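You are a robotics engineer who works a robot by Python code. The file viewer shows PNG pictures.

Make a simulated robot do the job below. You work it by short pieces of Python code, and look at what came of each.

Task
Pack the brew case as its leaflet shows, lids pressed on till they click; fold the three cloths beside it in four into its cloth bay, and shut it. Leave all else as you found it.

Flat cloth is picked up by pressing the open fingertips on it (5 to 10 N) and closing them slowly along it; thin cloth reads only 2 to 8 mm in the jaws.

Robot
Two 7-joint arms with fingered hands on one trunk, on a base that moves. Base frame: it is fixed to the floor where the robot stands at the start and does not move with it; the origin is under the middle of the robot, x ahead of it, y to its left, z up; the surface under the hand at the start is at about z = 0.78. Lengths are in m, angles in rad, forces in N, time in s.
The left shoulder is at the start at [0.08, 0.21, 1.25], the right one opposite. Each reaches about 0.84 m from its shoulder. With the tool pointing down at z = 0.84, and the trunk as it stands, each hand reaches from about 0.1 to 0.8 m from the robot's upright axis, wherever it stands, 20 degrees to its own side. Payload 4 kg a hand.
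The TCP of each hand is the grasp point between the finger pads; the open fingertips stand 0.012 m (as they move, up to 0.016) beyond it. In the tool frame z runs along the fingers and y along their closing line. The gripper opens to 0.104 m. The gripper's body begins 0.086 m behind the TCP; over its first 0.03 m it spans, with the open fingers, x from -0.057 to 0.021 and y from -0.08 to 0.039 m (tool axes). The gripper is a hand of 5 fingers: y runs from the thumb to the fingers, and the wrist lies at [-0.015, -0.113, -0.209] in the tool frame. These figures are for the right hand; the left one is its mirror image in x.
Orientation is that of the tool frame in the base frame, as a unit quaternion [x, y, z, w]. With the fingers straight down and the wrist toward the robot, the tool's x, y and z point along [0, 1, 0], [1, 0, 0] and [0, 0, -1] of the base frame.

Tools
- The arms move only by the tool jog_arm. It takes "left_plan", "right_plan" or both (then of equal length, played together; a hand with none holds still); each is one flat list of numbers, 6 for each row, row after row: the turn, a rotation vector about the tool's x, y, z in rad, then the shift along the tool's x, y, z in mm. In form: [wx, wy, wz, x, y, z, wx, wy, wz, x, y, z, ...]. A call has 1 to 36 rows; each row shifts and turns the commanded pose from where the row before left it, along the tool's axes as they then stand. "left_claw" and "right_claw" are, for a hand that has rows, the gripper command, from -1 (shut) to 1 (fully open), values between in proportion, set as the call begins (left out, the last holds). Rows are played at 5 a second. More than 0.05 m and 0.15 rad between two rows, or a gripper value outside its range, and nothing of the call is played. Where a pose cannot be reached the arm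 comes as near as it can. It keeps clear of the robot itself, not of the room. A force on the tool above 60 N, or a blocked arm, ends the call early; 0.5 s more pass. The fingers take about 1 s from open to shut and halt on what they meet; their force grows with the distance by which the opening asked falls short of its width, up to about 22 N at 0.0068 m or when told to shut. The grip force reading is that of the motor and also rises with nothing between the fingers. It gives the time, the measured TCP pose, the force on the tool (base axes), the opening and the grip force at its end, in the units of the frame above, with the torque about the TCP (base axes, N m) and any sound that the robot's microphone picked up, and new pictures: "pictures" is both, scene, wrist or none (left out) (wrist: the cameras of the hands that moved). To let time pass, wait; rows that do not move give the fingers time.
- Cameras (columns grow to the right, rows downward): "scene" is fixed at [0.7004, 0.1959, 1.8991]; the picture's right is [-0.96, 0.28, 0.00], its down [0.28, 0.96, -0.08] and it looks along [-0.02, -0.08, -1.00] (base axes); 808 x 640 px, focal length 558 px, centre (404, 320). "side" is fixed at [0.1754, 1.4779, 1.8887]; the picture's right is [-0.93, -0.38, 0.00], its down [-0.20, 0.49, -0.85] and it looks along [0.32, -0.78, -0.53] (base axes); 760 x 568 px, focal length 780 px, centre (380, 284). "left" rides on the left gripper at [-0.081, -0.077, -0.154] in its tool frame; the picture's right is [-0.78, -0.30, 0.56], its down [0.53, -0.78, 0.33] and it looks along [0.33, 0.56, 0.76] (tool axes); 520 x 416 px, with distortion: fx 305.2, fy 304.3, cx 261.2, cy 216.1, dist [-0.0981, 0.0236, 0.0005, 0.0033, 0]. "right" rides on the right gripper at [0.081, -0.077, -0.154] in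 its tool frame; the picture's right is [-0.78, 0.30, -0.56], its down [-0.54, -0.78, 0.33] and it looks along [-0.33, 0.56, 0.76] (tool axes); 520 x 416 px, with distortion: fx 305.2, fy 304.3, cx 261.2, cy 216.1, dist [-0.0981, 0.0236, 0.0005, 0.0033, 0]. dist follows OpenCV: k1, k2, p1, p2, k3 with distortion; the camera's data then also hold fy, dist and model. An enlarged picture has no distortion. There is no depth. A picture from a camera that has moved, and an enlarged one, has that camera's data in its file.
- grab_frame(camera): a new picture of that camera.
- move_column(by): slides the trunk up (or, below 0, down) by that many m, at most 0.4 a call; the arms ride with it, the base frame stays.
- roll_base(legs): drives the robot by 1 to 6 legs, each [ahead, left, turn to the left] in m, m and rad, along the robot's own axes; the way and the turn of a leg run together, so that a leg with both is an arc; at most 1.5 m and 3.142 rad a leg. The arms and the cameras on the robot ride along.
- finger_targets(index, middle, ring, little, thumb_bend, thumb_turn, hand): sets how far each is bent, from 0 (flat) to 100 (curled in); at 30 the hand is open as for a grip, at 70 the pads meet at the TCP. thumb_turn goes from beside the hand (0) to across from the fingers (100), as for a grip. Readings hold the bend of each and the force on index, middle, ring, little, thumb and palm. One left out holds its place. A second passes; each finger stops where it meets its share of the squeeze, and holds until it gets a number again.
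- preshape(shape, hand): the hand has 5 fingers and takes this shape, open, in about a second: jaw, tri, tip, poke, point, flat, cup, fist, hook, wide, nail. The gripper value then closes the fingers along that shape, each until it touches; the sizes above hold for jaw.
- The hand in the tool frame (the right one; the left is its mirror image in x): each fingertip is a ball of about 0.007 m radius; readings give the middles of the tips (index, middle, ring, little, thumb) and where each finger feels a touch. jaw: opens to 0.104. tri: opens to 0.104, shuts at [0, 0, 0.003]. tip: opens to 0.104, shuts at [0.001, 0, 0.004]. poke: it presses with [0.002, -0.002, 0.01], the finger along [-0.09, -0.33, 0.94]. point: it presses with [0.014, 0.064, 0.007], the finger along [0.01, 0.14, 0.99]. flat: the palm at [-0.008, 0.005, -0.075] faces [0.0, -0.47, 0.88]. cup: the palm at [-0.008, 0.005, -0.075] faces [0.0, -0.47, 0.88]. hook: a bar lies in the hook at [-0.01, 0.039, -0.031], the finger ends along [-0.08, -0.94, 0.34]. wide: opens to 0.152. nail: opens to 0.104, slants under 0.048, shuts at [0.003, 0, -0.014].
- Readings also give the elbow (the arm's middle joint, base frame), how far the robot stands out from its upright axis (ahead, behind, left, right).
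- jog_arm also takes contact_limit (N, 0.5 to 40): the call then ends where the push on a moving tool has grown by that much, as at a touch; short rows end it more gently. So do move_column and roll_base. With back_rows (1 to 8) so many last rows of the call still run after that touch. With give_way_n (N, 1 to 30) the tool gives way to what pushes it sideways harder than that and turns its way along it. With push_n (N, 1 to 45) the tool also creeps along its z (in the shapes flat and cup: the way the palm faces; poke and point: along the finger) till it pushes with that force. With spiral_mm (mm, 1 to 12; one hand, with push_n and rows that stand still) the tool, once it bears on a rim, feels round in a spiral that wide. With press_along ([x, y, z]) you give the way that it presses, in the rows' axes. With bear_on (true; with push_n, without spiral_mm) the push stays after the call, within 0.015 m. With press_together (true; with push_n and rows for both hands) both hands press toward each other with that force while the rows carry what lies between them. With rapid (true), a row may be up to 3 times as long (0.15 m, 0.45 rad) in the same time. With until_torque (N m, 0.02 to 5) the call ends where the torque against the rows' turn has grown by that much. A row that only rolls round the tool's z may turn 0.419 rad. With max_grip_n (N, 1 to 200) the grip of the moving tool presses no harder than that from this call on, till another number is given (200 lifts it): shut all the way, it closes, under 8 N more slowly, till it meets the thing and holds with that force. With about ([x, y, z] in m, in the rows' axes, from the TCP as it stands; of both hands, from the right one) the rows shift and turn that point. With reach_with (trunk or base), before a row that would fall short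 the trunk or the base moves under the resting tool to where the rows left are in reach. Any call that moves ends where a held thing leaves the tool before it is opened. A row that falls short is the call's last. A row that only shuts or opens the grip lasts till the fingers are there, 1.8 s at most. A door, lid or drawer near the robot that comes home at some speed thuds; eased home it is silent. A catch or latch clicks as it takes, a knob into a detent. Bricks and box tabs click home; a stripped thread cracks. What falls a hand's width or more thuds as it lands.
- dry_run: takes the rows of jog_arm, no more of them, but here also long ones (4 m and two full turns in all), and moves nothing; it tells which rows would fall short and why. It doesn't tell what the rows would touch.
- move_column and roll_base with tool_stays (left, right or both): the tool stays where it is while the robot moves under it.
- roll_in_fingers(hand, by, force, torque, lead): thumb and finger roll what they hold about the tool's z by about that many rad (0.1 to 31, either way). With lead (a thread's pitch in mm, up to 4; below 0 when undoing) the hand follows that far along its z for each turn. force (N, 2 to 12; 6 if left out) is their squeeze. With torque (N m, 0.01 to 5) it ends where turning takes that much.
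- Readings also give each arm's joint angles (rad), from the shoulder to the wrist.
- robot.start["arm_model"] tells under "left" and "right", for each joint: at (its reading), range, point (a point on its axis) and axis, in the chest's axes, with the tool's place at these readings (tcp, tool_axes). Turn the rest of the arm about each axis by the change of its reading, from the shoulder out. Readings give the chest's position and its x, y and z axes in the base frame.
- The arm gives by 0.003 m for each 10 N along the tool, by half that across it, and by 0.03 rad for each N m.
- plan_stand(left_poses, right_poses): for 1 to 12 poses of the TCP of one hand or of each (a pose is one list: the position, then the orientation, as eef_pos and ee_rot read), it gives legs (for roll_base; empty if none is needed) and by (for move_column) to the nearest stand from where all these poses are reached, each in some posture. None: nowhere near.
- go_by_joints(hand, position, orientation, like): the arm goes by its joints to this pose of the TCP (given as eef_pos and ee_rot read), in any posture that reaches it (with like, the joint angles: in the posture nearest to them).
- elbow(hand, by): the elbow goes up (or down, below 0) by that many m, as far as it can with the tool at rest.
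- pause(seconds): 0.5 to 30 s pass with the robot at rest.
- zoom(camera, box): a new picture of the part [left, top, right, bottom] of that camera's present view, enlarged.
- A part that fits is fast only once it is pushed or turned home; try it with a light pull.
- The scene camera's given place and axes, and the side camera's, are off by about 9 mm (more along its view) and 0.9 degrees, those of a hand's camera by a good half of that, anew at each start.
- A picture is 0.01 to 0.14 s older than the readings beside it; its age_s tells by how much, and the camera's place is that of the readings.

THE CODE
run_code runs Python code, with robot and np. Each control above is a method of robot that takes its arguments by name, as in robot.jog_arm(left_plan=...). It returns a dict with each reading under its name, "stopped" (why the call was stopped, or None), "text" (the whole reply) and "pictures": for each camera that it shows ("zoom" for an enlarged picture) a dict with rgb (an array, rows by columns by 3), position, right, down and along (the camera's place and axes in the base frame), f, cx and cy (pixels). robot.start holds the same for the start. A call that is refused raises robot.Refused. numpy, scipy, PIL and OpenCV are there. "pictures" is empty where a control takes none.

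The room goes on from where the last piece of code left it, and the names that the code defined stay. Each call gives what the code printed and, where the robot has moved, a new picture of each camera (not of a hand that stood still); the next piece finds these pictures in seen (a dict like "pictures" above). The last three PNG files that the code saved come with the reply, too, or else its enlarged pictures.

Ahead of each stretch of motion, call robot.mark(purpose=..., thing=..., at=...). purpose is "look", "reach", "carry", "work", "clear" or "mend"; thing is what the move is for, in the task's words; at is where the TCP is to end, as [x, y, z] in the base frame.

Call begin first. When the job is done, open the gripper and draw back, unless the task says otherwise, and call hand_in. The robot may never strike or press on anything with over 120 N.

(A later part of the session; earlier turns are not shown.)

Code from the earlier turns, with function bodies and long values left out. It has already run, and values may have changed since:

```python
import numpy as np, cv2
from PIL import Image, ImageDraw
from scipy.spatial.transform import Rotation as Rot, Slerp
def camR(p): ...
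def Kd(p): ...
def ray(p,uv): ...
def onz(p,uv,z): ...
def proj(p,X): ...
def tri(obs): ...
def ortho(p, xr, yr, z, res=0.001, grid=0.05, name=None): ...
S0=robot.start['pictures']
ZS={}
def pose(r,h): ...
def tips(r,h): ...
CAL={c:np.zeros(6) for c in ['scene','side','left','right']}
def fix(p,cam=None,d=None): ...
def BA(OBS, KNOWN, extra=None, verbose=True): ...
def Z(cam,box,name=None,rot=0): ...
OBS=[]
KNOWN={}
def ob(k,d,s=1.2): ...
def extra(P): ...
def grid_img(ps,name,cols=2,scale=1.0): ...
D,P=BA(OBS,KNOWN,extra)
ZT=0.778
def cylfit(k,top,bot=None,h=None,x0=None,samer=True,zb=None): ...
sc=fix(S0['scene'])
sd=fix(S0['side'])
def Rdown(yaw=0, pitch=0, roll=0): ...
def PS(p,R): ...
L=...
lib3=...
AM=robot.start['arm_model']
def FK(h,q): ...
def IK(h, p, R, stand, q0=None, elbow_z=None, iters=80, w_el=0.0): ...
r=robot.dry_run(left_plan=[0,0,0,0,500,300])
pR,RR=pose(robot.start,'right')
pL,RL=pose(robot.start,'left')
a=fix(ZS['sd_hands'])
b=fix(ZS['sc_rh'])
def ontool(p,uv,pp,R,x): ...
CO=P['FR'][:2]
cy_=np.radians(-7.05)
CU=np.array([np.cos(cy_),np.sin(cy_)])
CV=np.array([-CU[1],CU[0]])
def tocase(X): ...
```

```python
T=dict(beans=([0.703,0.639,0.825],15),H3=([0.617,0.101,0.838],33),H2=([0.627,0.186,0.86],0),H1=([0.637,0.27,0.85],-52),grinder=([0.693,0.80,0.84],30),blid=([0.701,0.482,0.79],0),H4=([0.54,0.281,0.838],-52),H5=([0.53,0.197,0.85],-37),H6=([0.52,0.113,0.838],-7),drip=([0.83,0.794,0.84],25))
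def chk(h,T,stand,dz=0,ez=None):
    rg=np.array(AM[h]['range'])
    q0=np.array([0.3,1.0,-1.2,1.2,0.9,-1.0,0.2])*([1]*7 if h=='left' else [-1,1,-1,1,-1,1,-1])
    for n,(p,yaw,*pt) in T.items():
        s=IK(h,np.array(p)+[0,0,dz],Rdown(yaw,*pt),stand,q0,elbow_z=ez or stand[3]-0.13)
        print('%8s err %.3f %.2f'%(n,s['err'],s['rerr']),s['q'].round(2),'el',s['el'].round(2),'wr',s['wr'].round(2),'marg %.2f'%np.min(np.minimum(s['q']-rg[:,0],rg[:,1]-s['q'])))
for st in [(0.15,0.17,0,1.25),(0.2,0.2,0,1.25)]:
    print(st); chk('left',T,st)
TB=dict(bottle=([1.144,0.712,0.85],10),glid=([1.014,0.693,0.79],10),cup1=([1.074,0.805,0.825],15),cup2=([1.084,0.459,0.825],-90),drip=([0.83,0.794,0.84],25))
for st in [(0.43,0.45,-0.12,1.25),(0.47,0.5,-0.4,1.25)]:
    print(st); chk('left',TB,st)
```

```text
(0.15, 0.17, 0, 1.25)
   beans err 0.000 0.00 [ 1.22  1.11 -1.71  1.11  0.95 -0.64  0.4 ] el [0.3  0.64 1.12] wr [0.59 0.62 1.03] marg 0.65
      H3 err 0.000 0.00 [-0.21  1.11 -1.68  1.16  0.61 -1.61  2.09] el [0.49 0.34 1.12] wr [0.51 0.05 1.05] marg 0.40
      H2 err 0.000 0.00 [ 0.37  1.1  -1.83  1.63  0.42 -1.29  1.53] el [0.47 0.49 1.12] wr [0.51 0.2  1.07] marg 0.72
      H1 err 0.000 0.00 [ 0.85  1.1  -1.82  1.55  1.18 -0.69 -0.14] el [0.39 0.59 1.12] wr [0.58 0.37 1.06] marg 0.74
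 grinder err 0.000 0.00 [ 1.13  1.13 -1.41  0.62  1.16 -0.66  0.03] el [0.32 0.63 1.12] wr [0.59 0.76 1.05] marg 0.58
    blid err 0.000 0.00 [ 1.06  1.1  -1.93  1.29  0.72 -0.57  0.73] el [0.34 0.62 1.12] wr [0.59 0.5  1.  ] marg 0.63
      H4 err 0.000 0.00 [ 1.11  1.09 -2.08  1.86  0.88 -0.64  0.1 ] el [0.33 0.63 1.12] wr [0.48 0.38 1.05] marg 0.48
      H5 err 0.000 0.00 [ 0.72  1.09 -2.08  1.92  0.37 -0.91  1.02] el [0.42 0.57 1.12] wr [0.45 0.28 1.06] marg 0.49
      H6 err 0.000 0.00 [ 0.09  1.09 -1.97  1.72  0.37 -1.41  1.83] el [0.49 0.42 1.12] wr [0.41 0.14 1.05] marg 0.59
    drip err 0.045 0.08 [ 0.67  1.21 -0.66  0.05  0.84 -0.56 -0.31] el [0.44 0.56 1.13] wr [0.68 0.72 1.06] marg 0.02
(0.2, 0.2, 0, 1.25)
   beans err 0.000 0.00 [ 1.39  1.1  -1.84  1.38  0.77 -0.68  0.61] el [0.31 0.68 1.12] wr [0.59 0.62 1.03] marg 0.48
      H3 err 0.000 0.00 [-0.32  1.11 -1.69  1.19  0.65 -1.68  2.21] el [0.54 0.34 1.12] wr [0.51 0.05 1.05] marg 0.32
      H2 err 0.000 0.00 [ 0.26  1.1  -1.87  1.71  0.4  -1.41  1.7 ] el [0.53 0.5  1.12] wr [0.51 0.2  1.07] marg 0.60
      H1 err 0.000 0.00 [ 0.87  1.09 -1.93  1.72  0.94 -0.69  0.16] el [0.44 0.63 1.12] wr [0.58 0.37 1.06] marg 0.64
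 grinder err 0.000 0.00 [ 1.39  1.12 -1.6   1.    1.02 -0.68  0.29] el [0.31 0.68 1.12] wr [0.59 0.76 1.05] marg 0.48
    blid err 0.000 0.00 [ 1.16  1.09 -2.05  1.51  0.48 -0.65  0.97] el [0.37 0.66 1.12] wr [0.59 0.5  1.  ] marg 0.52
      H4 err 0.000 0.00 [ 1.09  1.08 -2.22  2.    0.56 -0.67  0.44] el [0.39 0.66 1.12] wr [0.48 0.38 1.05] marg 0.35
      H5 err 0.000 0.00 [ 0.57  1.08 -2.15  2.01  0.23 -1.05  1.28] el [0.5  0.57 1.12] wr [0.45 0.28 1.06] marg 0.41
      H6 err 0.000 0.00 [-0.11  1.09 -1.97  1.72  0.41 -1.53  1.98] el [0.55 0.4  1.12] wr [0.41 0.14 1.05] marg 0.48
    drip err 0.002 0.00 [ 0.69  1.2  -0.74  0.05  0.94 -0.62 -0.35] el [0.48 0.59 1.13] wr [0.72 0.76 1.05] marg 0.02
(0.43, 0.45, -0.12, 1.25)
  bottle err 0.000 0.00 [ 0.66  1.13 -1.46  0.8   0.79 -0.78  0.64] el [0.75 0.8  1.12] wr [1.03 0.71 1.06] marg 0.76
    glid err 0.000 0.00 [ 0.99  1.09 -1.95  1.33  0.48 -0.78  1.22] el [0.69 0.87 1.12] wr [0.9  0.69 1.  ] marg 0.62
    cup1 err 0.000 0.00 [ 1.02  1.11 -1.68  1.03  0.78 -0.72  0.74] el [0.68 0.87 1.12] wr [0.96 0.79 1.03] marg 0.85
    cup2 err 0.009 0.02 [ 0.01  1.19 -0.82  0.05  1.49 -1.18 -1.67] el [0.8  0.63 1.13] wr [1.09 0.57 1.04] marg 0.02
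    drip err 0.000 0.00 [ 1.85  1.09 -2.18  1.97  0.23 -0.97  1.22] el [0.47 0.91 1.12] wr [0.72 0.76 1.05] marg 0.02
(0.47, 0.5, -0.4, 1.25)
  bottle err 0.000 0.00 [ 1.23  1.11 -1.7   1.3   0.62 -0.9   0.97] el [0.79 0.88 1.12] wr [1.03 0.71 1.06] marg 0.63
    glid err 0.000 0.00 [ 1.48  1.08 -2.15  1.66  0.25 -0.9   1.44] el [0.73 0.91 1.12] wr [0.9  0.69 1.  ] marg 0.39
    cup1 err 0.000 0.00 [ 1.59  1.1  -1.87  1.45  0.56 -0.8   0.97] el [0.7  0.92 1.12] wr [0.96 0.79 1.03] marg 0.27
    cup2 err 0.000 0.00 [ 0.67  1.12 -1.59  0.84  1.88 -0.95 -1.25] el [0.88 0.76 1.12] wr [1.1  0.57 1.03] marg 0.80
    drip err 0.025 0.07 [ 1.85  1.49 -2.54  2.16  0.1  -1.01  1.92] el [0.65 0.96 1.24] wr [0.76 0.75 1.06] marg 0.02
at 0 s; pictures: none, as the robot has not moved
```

```python
lib4=r'''
ST=dict(robot.start)
def upd(r):
    for k,v in r.items():
        if k not in('pictures','text'): ST[k]=v
    for c,p in r.get('pictures',{}).items(): p['cam']=c
    return r
def cur(h): return np.array(ST[h+'_eef_pos'],float),Rot.from_quat(ST[h+'_ee_rot'])
def ypr(R):
    e=(R*Rdown().inv()).as_euler('ZYX',degrees=True); return np.array([e[0],-e[1],e[2]]).round(1)
def rep(r,hs=('left',),tips_=False):
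    if r.get('stopped'): print('STOPPED:',r['stopped'])
    for k,v in r.items():
        if any(w in k for w in ['sound','heard','short','microphone','spiral','sank','mean']): print('  *',k,v)
    for h in hs:
        p,R=cur(h)
        print('t=%.1f'%ST['clock'],h,p.round(4),'ypr',ypr(R),'F',np.round(ST[h+'_contact_force'],1),'w',ST[h+'_grip_width'],'g',ST[h+'_grip_force'],'ff',ST[h+'_finger forces'],'el',ST[h+'_elbow'])
        if tips_: print('   tips',ST[h+'_fingertips'],'bend',ST[h+'_bend'],'q',ST[h+'_joint angles'])
def dense(p0,R0,wps,rad=0.05,v=0.04):
    # wps: (pos,Rot or None[,v[,corner radius]])
    Ps=[np.array(p0,float)];Rs=[R0];Vs=[];Cs=[0]
    for w in wps:
        Ps.append(np.array(w[0],float)); Rs.append(w[1] if w[1] is not None else Rs[-1]); Vs.append(w[2] if len(w)>2 and w[2] else v); Cs.append(w[3] if len(w)>3 else rad)
    n=len(wps); Ps=np.array(Ps); Ls=np.linalg.norm(np.diff(Ps,axis=0),axis=1)
    s=np.linspace(0,n,n*200+1); X=np.array([np.interp(s,np.arange(n+1),Ps[:,k]) for k in range(3)]).T
    for i in range(1,n):
        if Ls[i-1]<1e-5 or Ls[i]<1e-5 or Cs[i]<=0: continue
        a=min(Cs[i]/Ls[i-1],0.5); b=min(Cs[i]/Ls[i],0.5)
        A=Ps[i]+(Ps[i-1]-Ps[i])*a; B=Ps[i]+(Ps[i+1]-Ps[i])*b
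        m=(s>=i-a)&(s<=i+b); t=np.where(s[m]<i,(s[m]-i+a)/a*.5,.5+(s[m]-i)/b*.5)[:,None]
        X[m]=(1-t)**2*A+2*t*(1-t)*Ps[i]+t*t*B
    sl=Slerp(np.arange(n+1),Rot.concatenate(Rs))
    V=np.array(Vs)[np.minimum(s[:-1].astype(int),n-1)]
    return s,X,sl,V
def timing(costs,ease=2.0):
    c=np.r_[0,np.cumsum(costs)]; tot=c[-1]
    e=min(ease,np.sqrt(tot*ease)) if ease else 0
    N=max(1,int(np.ceil(tot+e)))
    t=np.linspace(0,1,2001); a=min(0.5,e/N) if e else 0
    vel=np.minimum(1,np.minimum(t,1-t)/a) if a else np.ones_like(t)
    d=np.r_[0,np.cumsum((vel[1:]+vel[:-1])/2)]; d/=d[-1]
    return c,np.interp(np.arange(1,N+1)/N,t,d)*tot
def poses(plans,v=0.04,w=0.12,rad=0.05,ease=2.0,start=None):
    Dn={}; cs={}
    for h,wps in plans.items():
        p0,R0=(start or {}).get(h) or cur(h)
        s,X,sl,V=dense(p0,R0,wps,rad,v); Rr=sl(s)
        cs[h]=np.maximum(np.linalg.norm(np.diff(X,axis=0),axis=1)/V,(Rr[:-1].inv()*Rr[1:]).magnitude()/w)+1e-7
        Dn[h]=(s,X,sl,p0,R0)
    out={}
    same=len({len(c) for c in cs.values()})==1
    if same: cc,tt=timing(np.max(list(cs.values()),axis=0),ease)
    else:
        big=max(cs,key=lambda h:cs[h].sum()); cb,tb=timing(cs[big],ease)
    for h,(s,X,sl,p0,R0) in Dn.items():
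        if not same: cc=np.r_[0,np.cumsum(cs[h])]; tt=tb/cb[-1]*cc[-1]
        ss=np.clip(np.interp(tt,cc,s),0,s[-1])
        out[h]=[(p0,R0)]+[(np.array([np.interp(x,s,X[:,k]) for k in range(3)]),sl(x)) for x in ss]
    return out
def rows(ps):
    return np.array([np.r_[(a[1].inv()*b[1]).as_rotvec(),1000*a[1].inv().apply(b[0]-a[0])] for a,b in zip(ps[:-1],ps[1:])])
def play(PS_,claw=None,still=0,dry=False,quiet=False,**kw):
    RW={h:np.r_[rows(p),np.zeros((still,6))] for h,p in PS_.items()}
    N=len(next(iter(RW.values())))
    if dry:
        k=int(np.ceil(N/36)); a={}
        for h,p in PS_.items():
            q=p[::k]+([p[-1]] if (len(p)-1)%k else []); a[h+'_plan']=rows(q).ravel().tolist()
        r=robot.dry_run(**a); print('dry',N,'rows:',r['text'].split(chr(10)+'left fingertips')[0].split(chr(10)+'right fingertips')[0]); return r
    for i in range(0,N,36):
        a={h+'_plan':R[i:i+36].ravel().tolist() for h,R in RW.items()}
        if claw and i==0: a.update({h+'_claw':float(c) for h,c in claw.items()})
        r=upd(robot.jog_arm(**a,**kw))
        if r['stopped']: break
    if not quiet:
        rep(r,tuple(PS_))
        for h,p in PS_.items():
            e=cur(h)[0]-p[-1][0]
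            if np.linalg.norm(e)>0.0015: print('   off target',h,(e*1000).round(1))
    return r
def go(h,wps,claw=None,v=0.04,w=0.12,rad=0.05,ease=2.0,**kw):
    return play(poses({h:wps},v,w,rad,ease),claw=None if claw is None else {h:claw},**kw)
def go2(L,R,claw=None,v=0.04,w=0.12,rad=0.05,ease=2.0,**kw):
    return play(poses({'left':L,'right':R},v,w,rad,ease),claw=claw,**kw)
def hold(h,n=3,claw=None,quiet=False,**kw):
    hs=[h] if isinstance(h,str) else h
    a={x+'_plan':[0.]*6*n for x in hs}
    if claw is not None: a.update({x+'_claw':float(claw) for x in hs})
    r=upd(robot.jog_arm(**a,**kw))
    if not quiet: rep(r,hs)
    return r
def cl(width): return float(np.clip(width/0.104*2-1,-1,1))
def drive(x,y,hd,**kw):
    x0,y0,h0=ST['robot x, y, heading']; dth=hd-h0
    d=Rot.from_euler('z',-h0).apply([x-x0,y-y0,0])[:2]
    if abs(dth)>1e-3:
        A=np.array([[np.sin(dth),-(1-np.cos(dth))],[1-np.cos(dth),np.sin(dth)]])/dth; d=np.linalg.solve(A,d)
    r=upd(robot.roll_base(legs=[[float(d[0]),float(d[1]),float(dth)]],**kw))
    print('base',ST['robot x, y, heading'],r['stopped']); return r
def mark(p,t,at): robot.mark(purpose=p,thing=t,at=[float(a) for a in at])
def G(c):
    p=robot.grab_frame(camera=c)['pictures'][c]; p['cam']=c; return p
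'''
open('lib4.py','w').write(lib4); exec(lib4)
p,R=cur('right'); sh=np.array([0.08,-0.21,0])
Rw=[(sh+Rot.from_euler('z',-a,degrees=True).apply(p-sh)-[0,0,0.03*a/85],Rot.from_euler('z',-a,degrees=True)*R) for a in [21,42,64,85]]
Lw=[([0.52,0.42,1.02],Rdown(12))]
go2(Lw,Rw,dry=True,rad=0.1)
print(Rw[-1][0])
print('far wall floor',onz(fix(S0['side']),np.array([(660,290),(720,350),(640,245.)]),0))
```

```text
dry 21 rows: every row is in reach
[ 0.1731 -0.6937  1.1807]
far wall floor [[ 0.1244 -1.704   0.    ]
 [-0.1438 -1.3433  0.    ]
 [ 0.2581 -2.0855 -0.    ]]
at 0 s; pictures: scene, side
```

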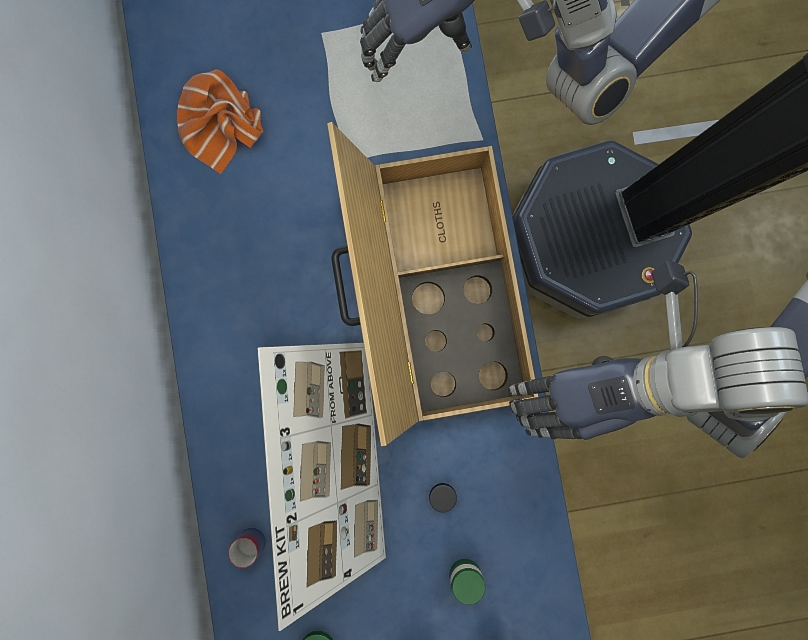

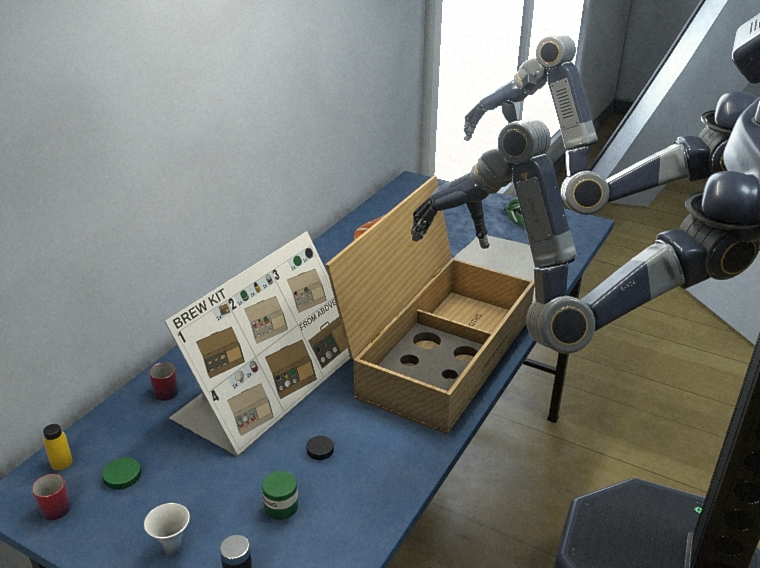

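```python
mark('reach','beans tin',[0.69,0.62,1.02])
r=go2(Lw,Rw,rad=0.1,pictures='both'); PIC1=r['pictures']; R1=dict(ST)
r=drive(0.17,0.20,0.0); rep(r,('left','right'),True)
r=upd(robot.preshape(shape='tri',hand='left')); rep(r,('left',),True)
print(r['text'])
```

```text
t=5.5 left [0.5184 0.4195 1.0207] ypr [12.   0.2 -0. ] F [-1.8 -1.7  2.4] w 0.1036 g 0.2 ff [0.0, 0.0, 0.0, 0.0, 0.0, 0.0] el [0.161, 0.42, 1.05]
t=5.5 right [ 0.1723 -0.6949  1.18  ] ypr [-85.   -0.2   0.4] F [ 0.  -0.1 -2.2] w 0.1036 g 0.0 ff [0.0, 0.1, 0.1, 0.0, 0.1, 0.0] el [0.317, -0.394, 1.235]
   off target left [-1.6 -0.5  0.7]
   off target right [-0.8 -1.2 -0.7]
base [0.1726, 0.1941, 0.0] None
t=7.9 left [0.6885 0.6138 1.0206] ypr [11.9  0.2 -0. ] F [ 0.4 -0.3  2.4] w 0.1036 g 0.1 ff [0.1, 0.0, 0.0, 0.0, 0.0, 0.0] el [0.331, 0.614, 1.05]
   tips [[-0.0065, 0.0577, 0.0027], [0.0111, 0.0584, 0.0043], [0.0278, 0.0603, 0.0], [0.0433, 0.0567, -0.0194], [0.0009, -0.0589, 0.0019]] bend [30.0, 30.0, 30.0, 30.0, 30.0, 97.0] q [1.136, 0.887, -0.84, 1.644, 0.66, -1.525, 0.155]
t=7.9 right [ 0.3401 -0.4998  1.1804] ypr [-85.   -0.2   0.1] F [-0.1  0.1 -2.9] w 0.1036 g 0.1 ff [0.0, 0.0, 0.1, 0.0, 0.0, 0.1] el [0.486, -0.2, 1.234]
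   tips [[0.0063, 0.0575, 0.0027], [-0.0108, 0.0589, 0.0038], [-0.0283, 0.0588, 0.0001], [-0.0432, 0.057, -0.0192], [0.0003, -0.0589, 0.0019]] bend [30.0, 30.0, 30.0, 30.0, 30.0, 97.0] q [0.717, 1.553, 1.025, 1.534, -1.103, -1.613, -0.623]
t=8.8 left [0.6882 0.6134 1.0208] ypr [11.9  0.2 -0. ] F [-1.2  0.2  1.2] w 0.1021 g 0.0 ff [0.0, 0.1, 0.1, 0.0, 0.0, 0.0] el [0.331, 0.614, 1.05]
   tips [[-0.0079, 0.0583, 0.0022], [0.0087, 0.0582, 0.0044], [0.0257, -0.007, -0.0493], [0.0355, -0.0089, -0.0557], [0.0009, -0.0589, 0.0019]] bend [31.0, 30.0, 92.0, 92.0, 30.0, 97.0] q [1.136, 0.887, -0.84, 1.644, 0.66, -1.525, 0.155]
clock: 8.8
left_eef_pos: [0.6882, 0.6134, 1.0208]
left_ee_rot: [0.63, 0.777, 0.001, 0.001]
left_contact_force: [-1.2, 0.2, 1.2]
left_moment: [0.01, -0.11, -0.03]
left_grip_width: 0.1021
left_grip_force: 0.0
left_shape: tri
left_bend: [31.0, 30.0, 92.0, 92.0, 30.0, 97.0]
left_finger forces: [0.0, 0.1, 0.1, 0.0, 0.0, 0.0]
left_fingertips: [[-0.0079, 0.0583, 0.0022], [0.0087, 0.0582, 0.0044], [0.0257, -0.007, -0.0493], [0.0355, -0.0089, -0.0557], [0.0009, -0.0589, 0.0019]]
left_joint angles: [1.136, 0.887, -0.84, 1.644, 0.66, -1.525, 0.155]
left_elbow: [0.331, 0.614, 1.05]
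right_eef_pos: [0.3398, -0.5006, 1.1802]
right_ee_rot: [0.999, 0.044, 0.001, -0.002]
right_contact_force: [0.8, 0.8, -3.4]
right_moment: [-0.61, -0.2, -0.32]
right_grip_width: 0.1036
right_grip_force: 0.1
right_shape: jaw
right_bend: [30.0, 30.0, 30.0, 30.0, 30.0, 97.0]
right_finger forces: [0.0, 0.1, 0.0, 0.0, 0.1, 0.0]
right_fingertips: [[0.0063, 0.0575, 0.0027], [-0.0108, 0.0589, 0.0038], [-0.0283, 0.0588, 0.0001], [-0.0432, 0.057, -0.0192], [0.0003, -0.0589, 0.0019]]
right_joint angles: [0.717, 1.555, 1.026, 1.534, -1.103, -1.613, -0.621]
right_elbow: [0.486, -0.2, 1.234]
trunk travel left (down, up): [-0.625, 0.215]
robot x, y, heading: [0.1725, 0.1941, 0.0]
stands out: [0.59, 0.27, 0.48, 0.77]
chest position: [0.1716, 0.1944, 1.2497]
chest axes: [[1.0, -0.0017, -0.002], [0.0017, 1.0, 0.0004], [0.002, -0.0004, 1.0]]
at 9 s; pictures: scene, right, left, side
```

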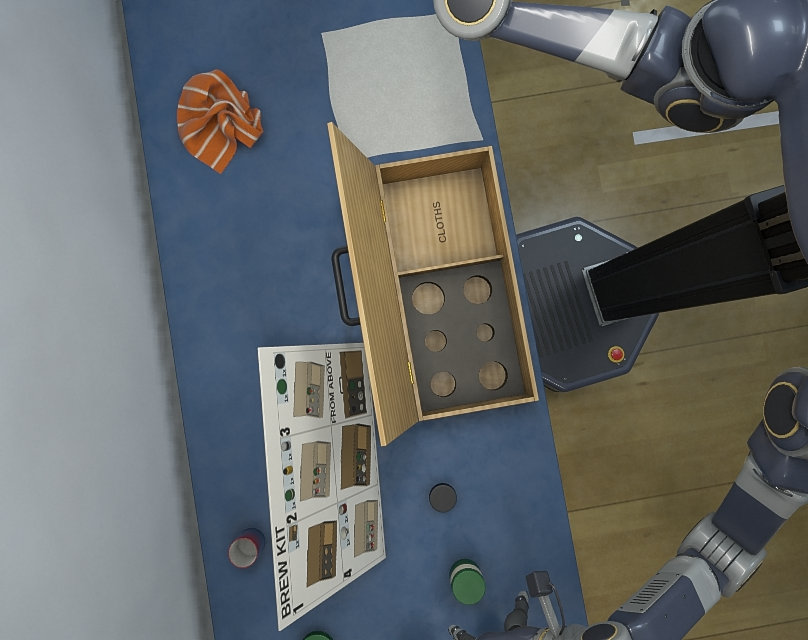

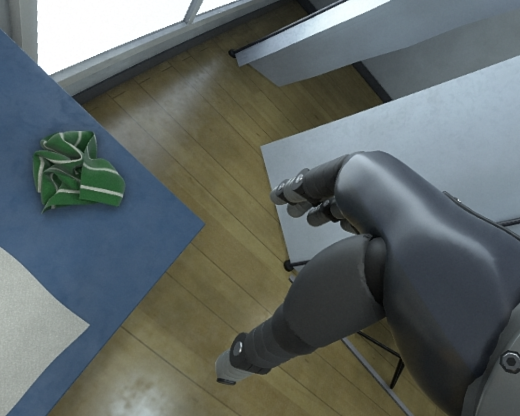

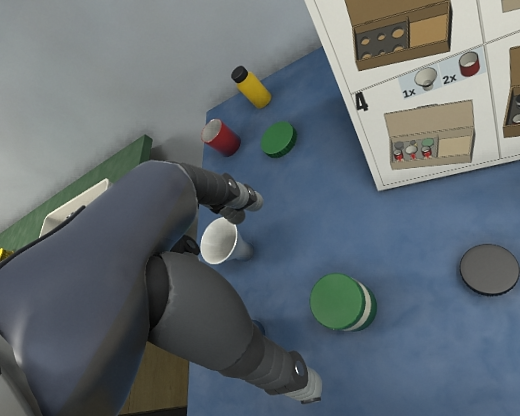

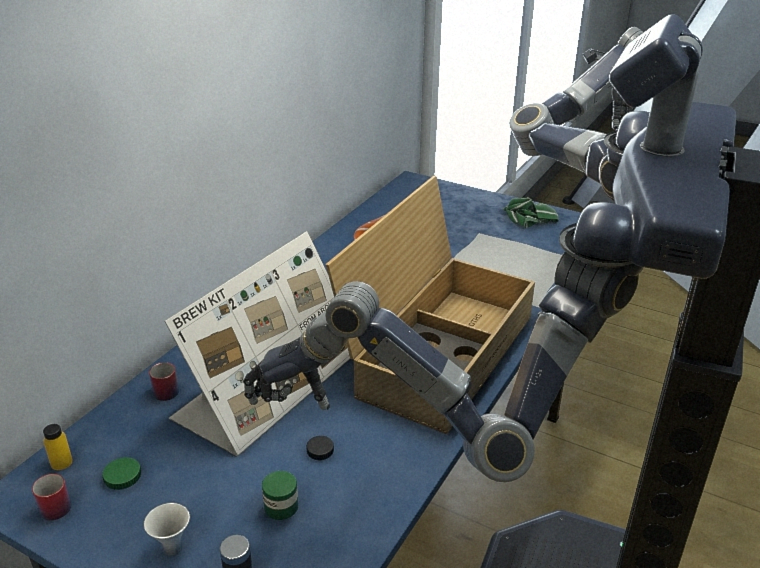

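```python
ZS['l2_a']=Z('left',[295,165,520,345])
ZS['l2_b']=Z('left',[185,55,315,170])
ZS['l2_c']=Z('left',[185,200,295,345])
ZS['l2_th']=Z('left',[270,345,350,410])
grid_img([ZS['l2_a'],ZS['l2_b'],ZS['l2_c'],ZS['l2_th']],'a.png')
ZS['r2_a']=Z('right',[0,110,220,345]); ZS['r2_b']=Z('right',[20,115,140,220])
grid_img([ZS['r2_a'],ZS['r2_b']],'b.png')
ZS['sc_w']=Z('scene',[305,0,505,165],'c.png')
R2=dict(ST)
for k in ['l2_a','l2_b','l2_c']:
    print(k,{n:proj(fix(ZS[k]),X).round(1).tolist() for n,X in dict(beansT=P['beansT'],blidT=P['blidT'],lfBL=P['lfBL'],bot=[1.1436,.7119,.8657],cup1=[1.0737,.8051,.8387],glid=[1.0144,.693,.792],drip=[.8295,.7939,.848]).items()})
print(proj(fix(ZS['l2_th']),tips(ST,'left')[4]))
for z in [0.75,0.8]: print(onz(fix(seen['right'],'right'),np.array([(261,146),(290,262),(515,62.)]),z))
print(onz(fix(seen['right'],'right'),np.array([(287,266.)]),0))
```

```text
l2_a {'beansT': [85.3, 308.1], 'blidT': [432.9, 243.7], 'lfBL': [177.8, 71.0], 'bot': [-129.5, -190.5], 'cup1': [-184.6, -61.2], 'glid': [-44.1, -44.1], 'drip': [-167.2, 177.4]}
l2_b {'beansT': [556.0, 881.8], 'blidT': [1115.6, 778.1], 'lfBL': [705.0, 500.1], 'bot': [210.2, 79.1], 'cup1': [121.5, 287.3], 'glid': [347.8, 314.7], 'drip': [149.5, 671.4]}
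l2_c {'beansT': [528.9, 294.0], 'blidT': [984.7, 209.6], 'lfBL': [650.3, -16.8], 'bot': [247.3, -359.7], 'cup1': [175.1, -190.2], 'glid': [359.3, -167.8], 'drip': [197.9, 122.7]}
[191.6508 246.0187]
[[ 0.2928 -1.0439  0.75  ]
 [ 0.0741 -0.7975  0.75  ]
 [-3.4312 -8.4838  0.75  ]]
[[ 0.3031 -0.99    0.8   ]
 [ 0.1031 -0.7648  0.8   ]
 [-3.102  -7.7927  0.8   ]]
[[-0.3518 -1.2553  0.    ]]
at 9 s; pictures: a.png, b.png, c.png
```

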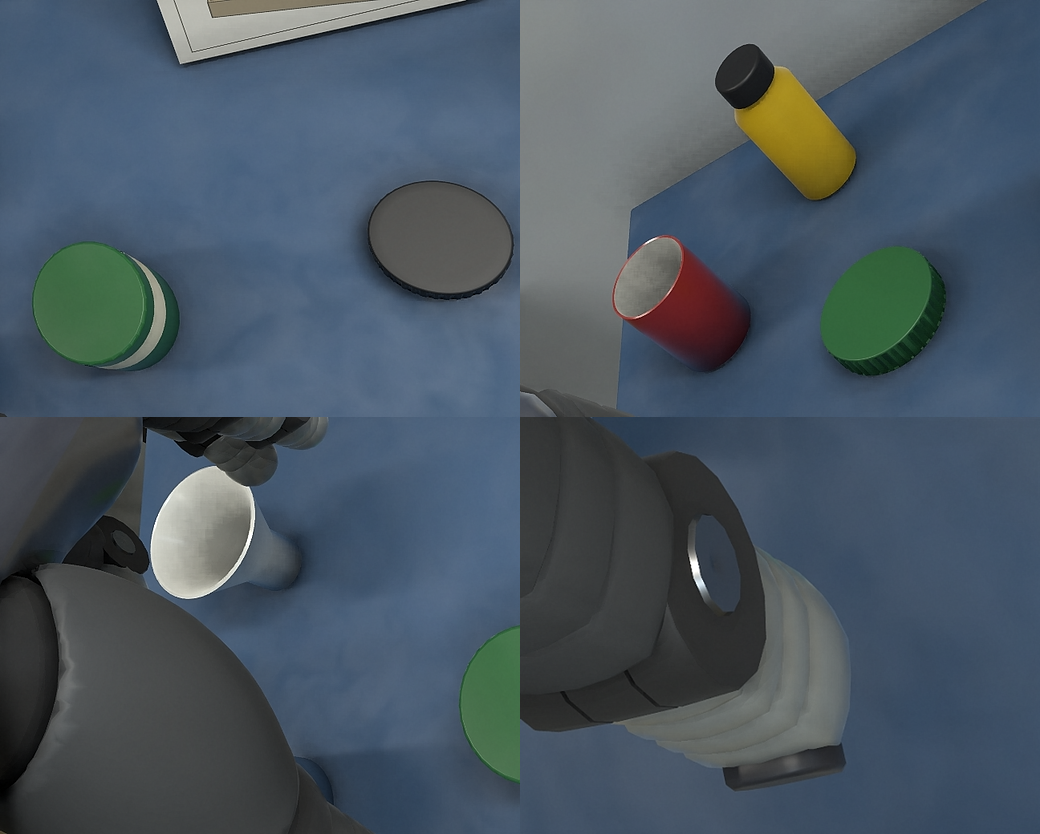

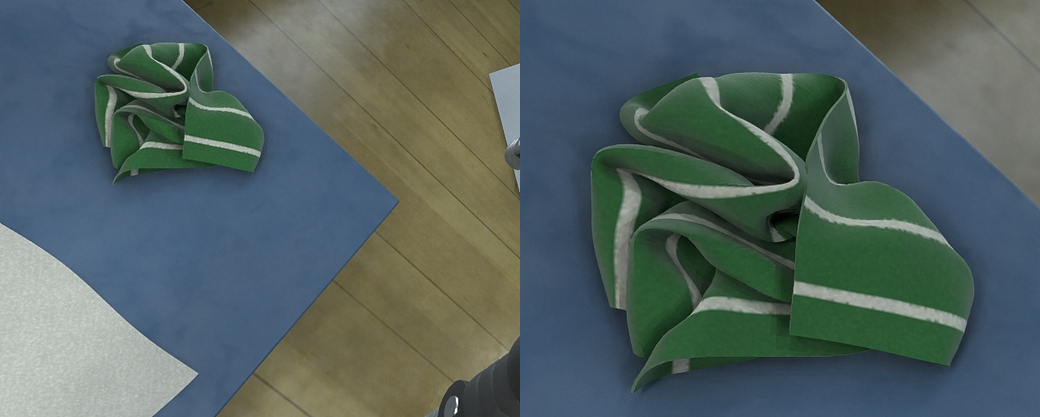

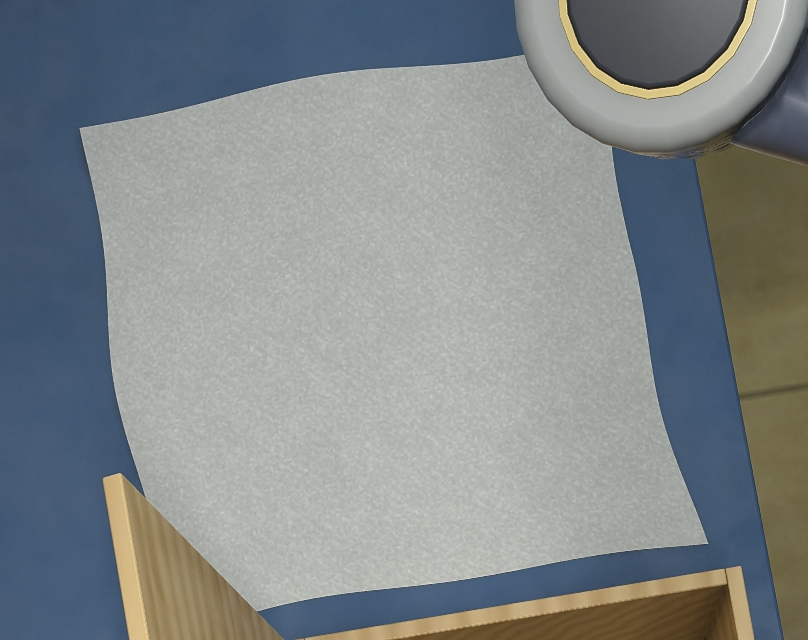

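```python
def cfit2(Q):
    A=np.c_[2*Q[:,:2],np.ones(len(Q))]; s=np.linalg.lstsq(A,(Q[:,:2]**2).sum(1),rcond=None)[0]
    return s[:2],np.sqrt(s[2]+s[0]**2+s[1]**2)
def ccen(k,pts,z=0.83,off=(0,0)):
    p=fix(ZS[k] if isinstance(k,str) else k); c,r=cfit2(onz(p,np.array(pts,float)-off,z)); return proj(p,np.r_[c,z])
ob('l2_a',dict(beansT=ccen('l2_a',[(33,303),(90,242),(152,303),(92,365)]),blidT=ccen('l2_a',[(369,229),(432,181),(514,243),(448,294)]),lfBL=(179,63)),1.5)
ob('l2_b',dict(botT=ccen('l2_b',[(716,80),(751,44),(765,57),(730,92)],off=(520,0)),cup1T=ccen('l2_b',[(613,301),(666,236),(684,258),(630,320)],off=(520,0)),glidT=ccen('l2_b',[(821,322),(896,247),(932,287),(856,361)],off=(520,0))),2.5)
ob('l2_c',dict(dripT=ccen('l2_c',[(151,550),(215,466),(255,520),(188,599)],off=(0,417))),2)
ob('sd_a',dict(botT=ccen('sd_a',[(164,85),(185,55),(220,44),(250,57),(243,83),(195,102)]),cup1T=ccen('sd_a',[(108,385),(150,323),(215,304),(262,319),(275,348),(240,398),(165,423),(122,410)]),glidT=ccen('sd_a',[(472,305),(520,240),(590,219),(650,240),(665,275),(620,332),(540,355),(490,340)])),2)
ob('sd_b',dict(dripT=ccen('sd_b',[(41,375),(80,307),(165,278),(225,297),(244,340),(205,408),(120,435),(60,413)])),2)
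ob('sc_w',dict(wc1=(708,543),wc3=(80,128)))
ob('r2_a',dict(tFR=(399,201)));ob('sd_far',dict(tFR=(709,255)),2)
D,P=BA(OBS,KNOWN,extra); CAL.update(D)
for n in ['beansT','blidT','cup2T','cup1T','botT','glidT','dripT','lfBL','H1','H3','wc1','tFR']: print(n,P[n])
```

```text
scene [ 0.0024 -0.0002  0.0015 -0.0181  0.0015  0.0138]
side [ 0.0029  0.0001  0.0037 -0.0071  0.0004 -0.0067]
left [-0.0024 -0.0004  0.007   0.014  -0.0012  0.0012]
right [-0.0016  0.0034  0.0011 -0.0027 -0.0007  0.0017]
  bad side lfBL [0.8897 3.0607]
rms 0.5388996328364367
beansT [0.7067 0.6373 0.8384]
blidT [0.7046 0.4818 0.7936]
cup2T [1.086  0.4561 0.8418]
cup1T [1.0804 0.7995 0.8401]
botT [1.1511 0.7048 0.866 ]
glidT [1.0205 0.6873 0.7936]
dripT [0.8348 0.7902 0.8499]
lfBL [0.8451 0.5604 0.7828]
H1 [0.6397 0.2694 0.8124]
H3 [0.6184 0.101  0.8124]
wc1 [ 0.4126 -0.1811  0.7767]
tFR [ 0.3129 -0.7232  0.783 ]
at 9 s; pictures: none, as the robot has not moved
```

```python
def dots(p,X,name=None,rad=0.007,col=(255,0,0)):
    q=fix(p); im=p['rgb'].copy()
    for x in np.atleast_2d(X):
        u=proj(q,x); rr=q['f']*rad/((x-q['position'])@q['along'])
        if abs(u).max()<5000: cv2.circle(im,(int(u[0]*16),int(u[1]*16)),int(rr*16),col,1,cv2.LINE_AA,4)
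    if name: Image.fromarray(im).save(name)
    return im
TL=tips(ST,'left')
ZS['sd2_h']=Z('side',[230,340,350,430]); ZS['sc2_h']=Z('scene',[435,545,555,640])
dots(ZS['sd2_h'],TL,'a.png'); dots(ZS['sc2_h'],TL,'b.png')
ZS['l2_f']=Z('left',[185,160,335,410]); dots(ZS['l2_f'],TL,'c.png')
print(proj(fix(ZS['sd2_h']),TL),proj(fix(ZS['sc2_h']),TL))
```

```text
[[173.9749 338.2891]
 [155.3533 385.1291]
 [363.4644 301.1208]
 [358.388  307.3866]
 [591.6565 415.7127]] [[122.4822 582.7577]
 [157.6288 644.2478]
 [489.9202 691.5656]
 [526.3706 745.084 ]
 [592.7209 360.7451]]
at 9 s; pictures: a.png, b.png, c.png
```

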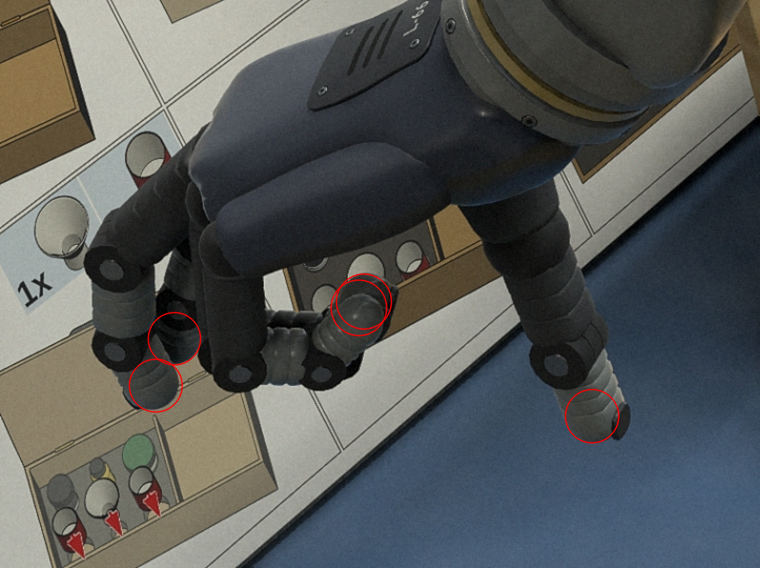

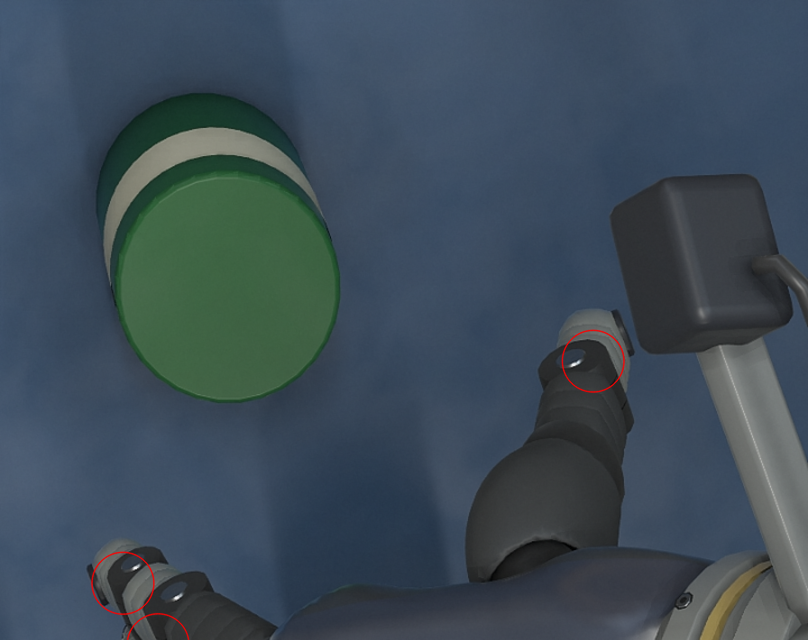

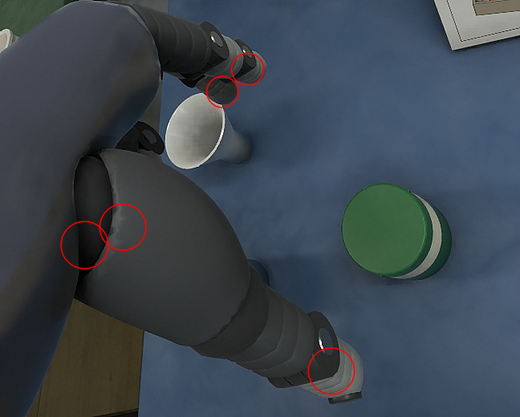

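```python
for i in range(5): KNOWN['L2t%d'%i]=(TL[i],np.full(3,0.0007))
ob('sd2_h',dict(L2t4=(592,416),L2t1=(150,383),L2t0=(178,336)),3)
ob('sc2_h',dict(L2t4=(590,343),L2t0=(119,571)),3)
ob('l2_f',dict(L2t4=(337,375),L2t0=(251,68),L2t1=(220,89)),2.5)
D,P=BA(OBS,KNOWN,extra); CAL.update(D)
for n in ['beansT','blidT','cup2T','cup1T','botT','glidT','dripT','lfBL','H1','H3','wc1','tFR']: print(n,P[n])
T0=np.r_[tips(robot.start,'left'),tips(robot.start,'right')]
grid_img([dots(ZS['sd_hands'],T0),dots(ZS['sc_rh'],T0),dots(ZS['sc_lh'],T0),dots(ZS['sc2_h'],TL)],'a.png')
grid_img([dots(ZS['r_case'],T0),dots(ZS['l2_f'],TL)],'b.png')
```

```text
scene [ 0.0011 -0.0005  0.0005 -0.0195  0.0032  0.0132]
side [ 0.0045  0.      0.0024 -0.0072 -0.0008 -0.0068]
left [-0.0033 -0.0005  0.0074  0.0128 -0.0019  0.002 ]
right [-0.0017  0.0027  0.0001 -0.0022 -0.0016  0.0021]
rms 0.569954569537144
beansT [0.7062 0.6388 0.8395]
blidT [0.7043 0.4833 0.7947]
cup2T [1.0857 0.4578 0.8428]
cup1T [1.0803 0.8007 0.8404]
botT [1.1512 0.7059 0.8662]
glidT [1.0203 0.6885 0.794 ]
dripT [0.8345 0.7913 0.8504]
lfBL [0.8447 0.562  0.784 ]
H1 [0.6394 0.2709 0.8134]
H3 [0.6182 0.1026 0.8134]
wc1 [ 0.4125 -0.1798  0.7773]
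tFR [ 0.314  -0.7238  0.7824]
at 9 s; pictures: a.png, b.png
```

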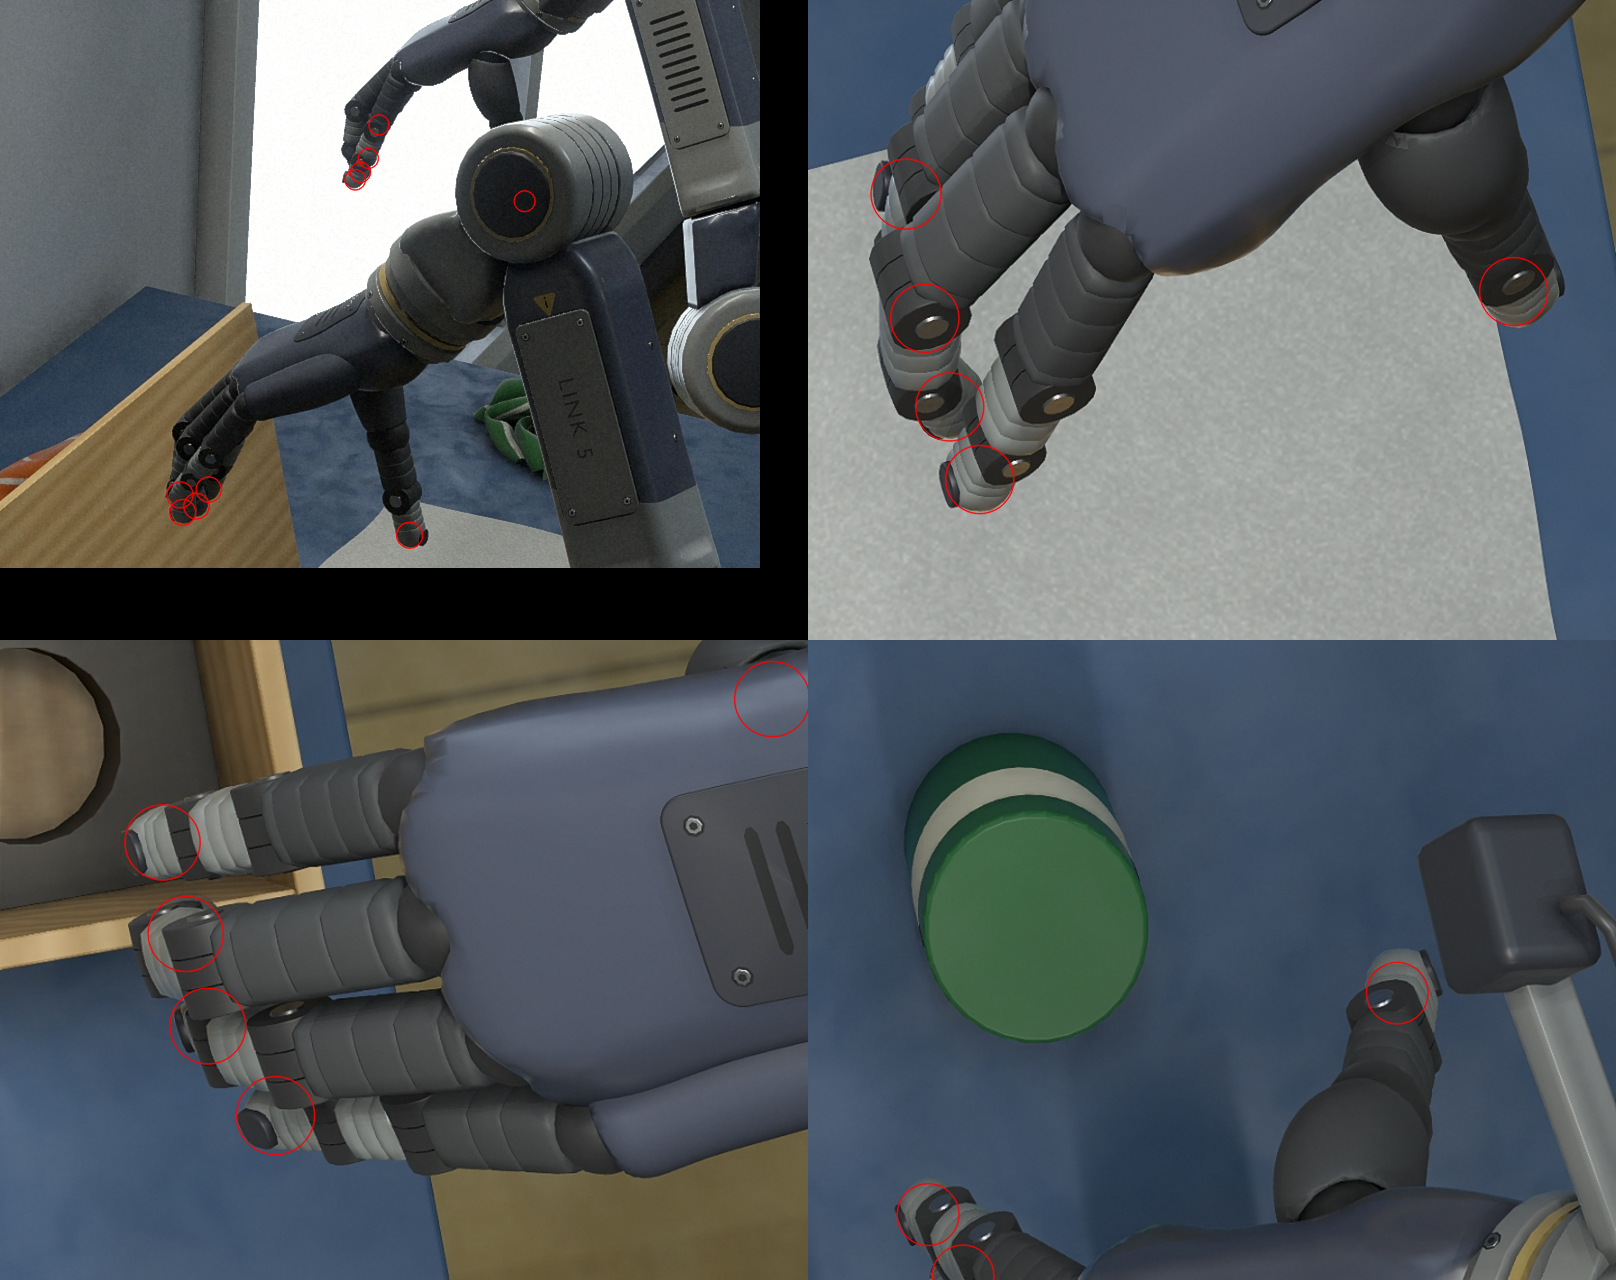

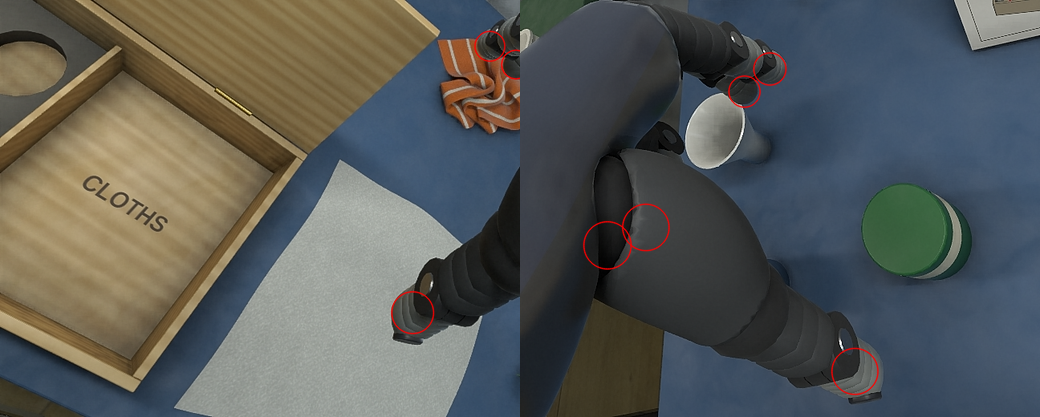

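```python
ZT=0.780
b=P['beansT']; Rg=Rdown(20)
mark('reach','beans tin',[b[0],b[1],0.827])
r=go('left',[([b[0],b[1],0.90],Rg),([b[0],b[1],0.827],Rg,0.025)],claw=cl(0.09),pictures='none')
rep(r,tips_=True)
ZS['l3_a']=Z('left',[170,170,400,400]); ZS['sc3']=Z('scene',[410,530,550,640])
Tl=tips(ST,'left')
grid_img([dots(ZS['l3_a'],np.r_[Tl,[P['beansT']]]),dots(ZS['sc3'],np.r_[Tl,[P['beansT']]])],'a.png')
```

```text
t=11.1 left [0.7067 0.6384 0.8268] ypr [19.7  0.2 -0. ] F [-0.7 -0.3  2.3] w 0.0891 g 0.0 ff [0.1, 0.0, 0.1, 0.0, 0.0, 0.0] el [0.301, 0.554, 0.993]
t=11.1 left [0.7067 0.6384 0.8268] ypr [19.7  0.2 -0. ] F [-0.7 -0.3  2.3] w 0.0891 g 0.0 ff [0.1, 0.0, 0.1, 0.0, 0.0, 0.0] el [0.301, 0.554, 0.993]
   tips [[-0.0078, 0.0515, 0.0038], [0.0094, 0.0525, 0.0039], [0.0254, -0.0073, -0.0545], [0.0365, -0.0074, -0.0609], [0.0003, -0.0526, 0.0036]] bend [35.0, 35.0, 95.0, 96.0, 36.0, 98.0] q [1.138, 0.588, -0.946, 1.295, 0.393, -1.009, 0.127]
at 11 s; pictures: scene, left, side, a.png
```

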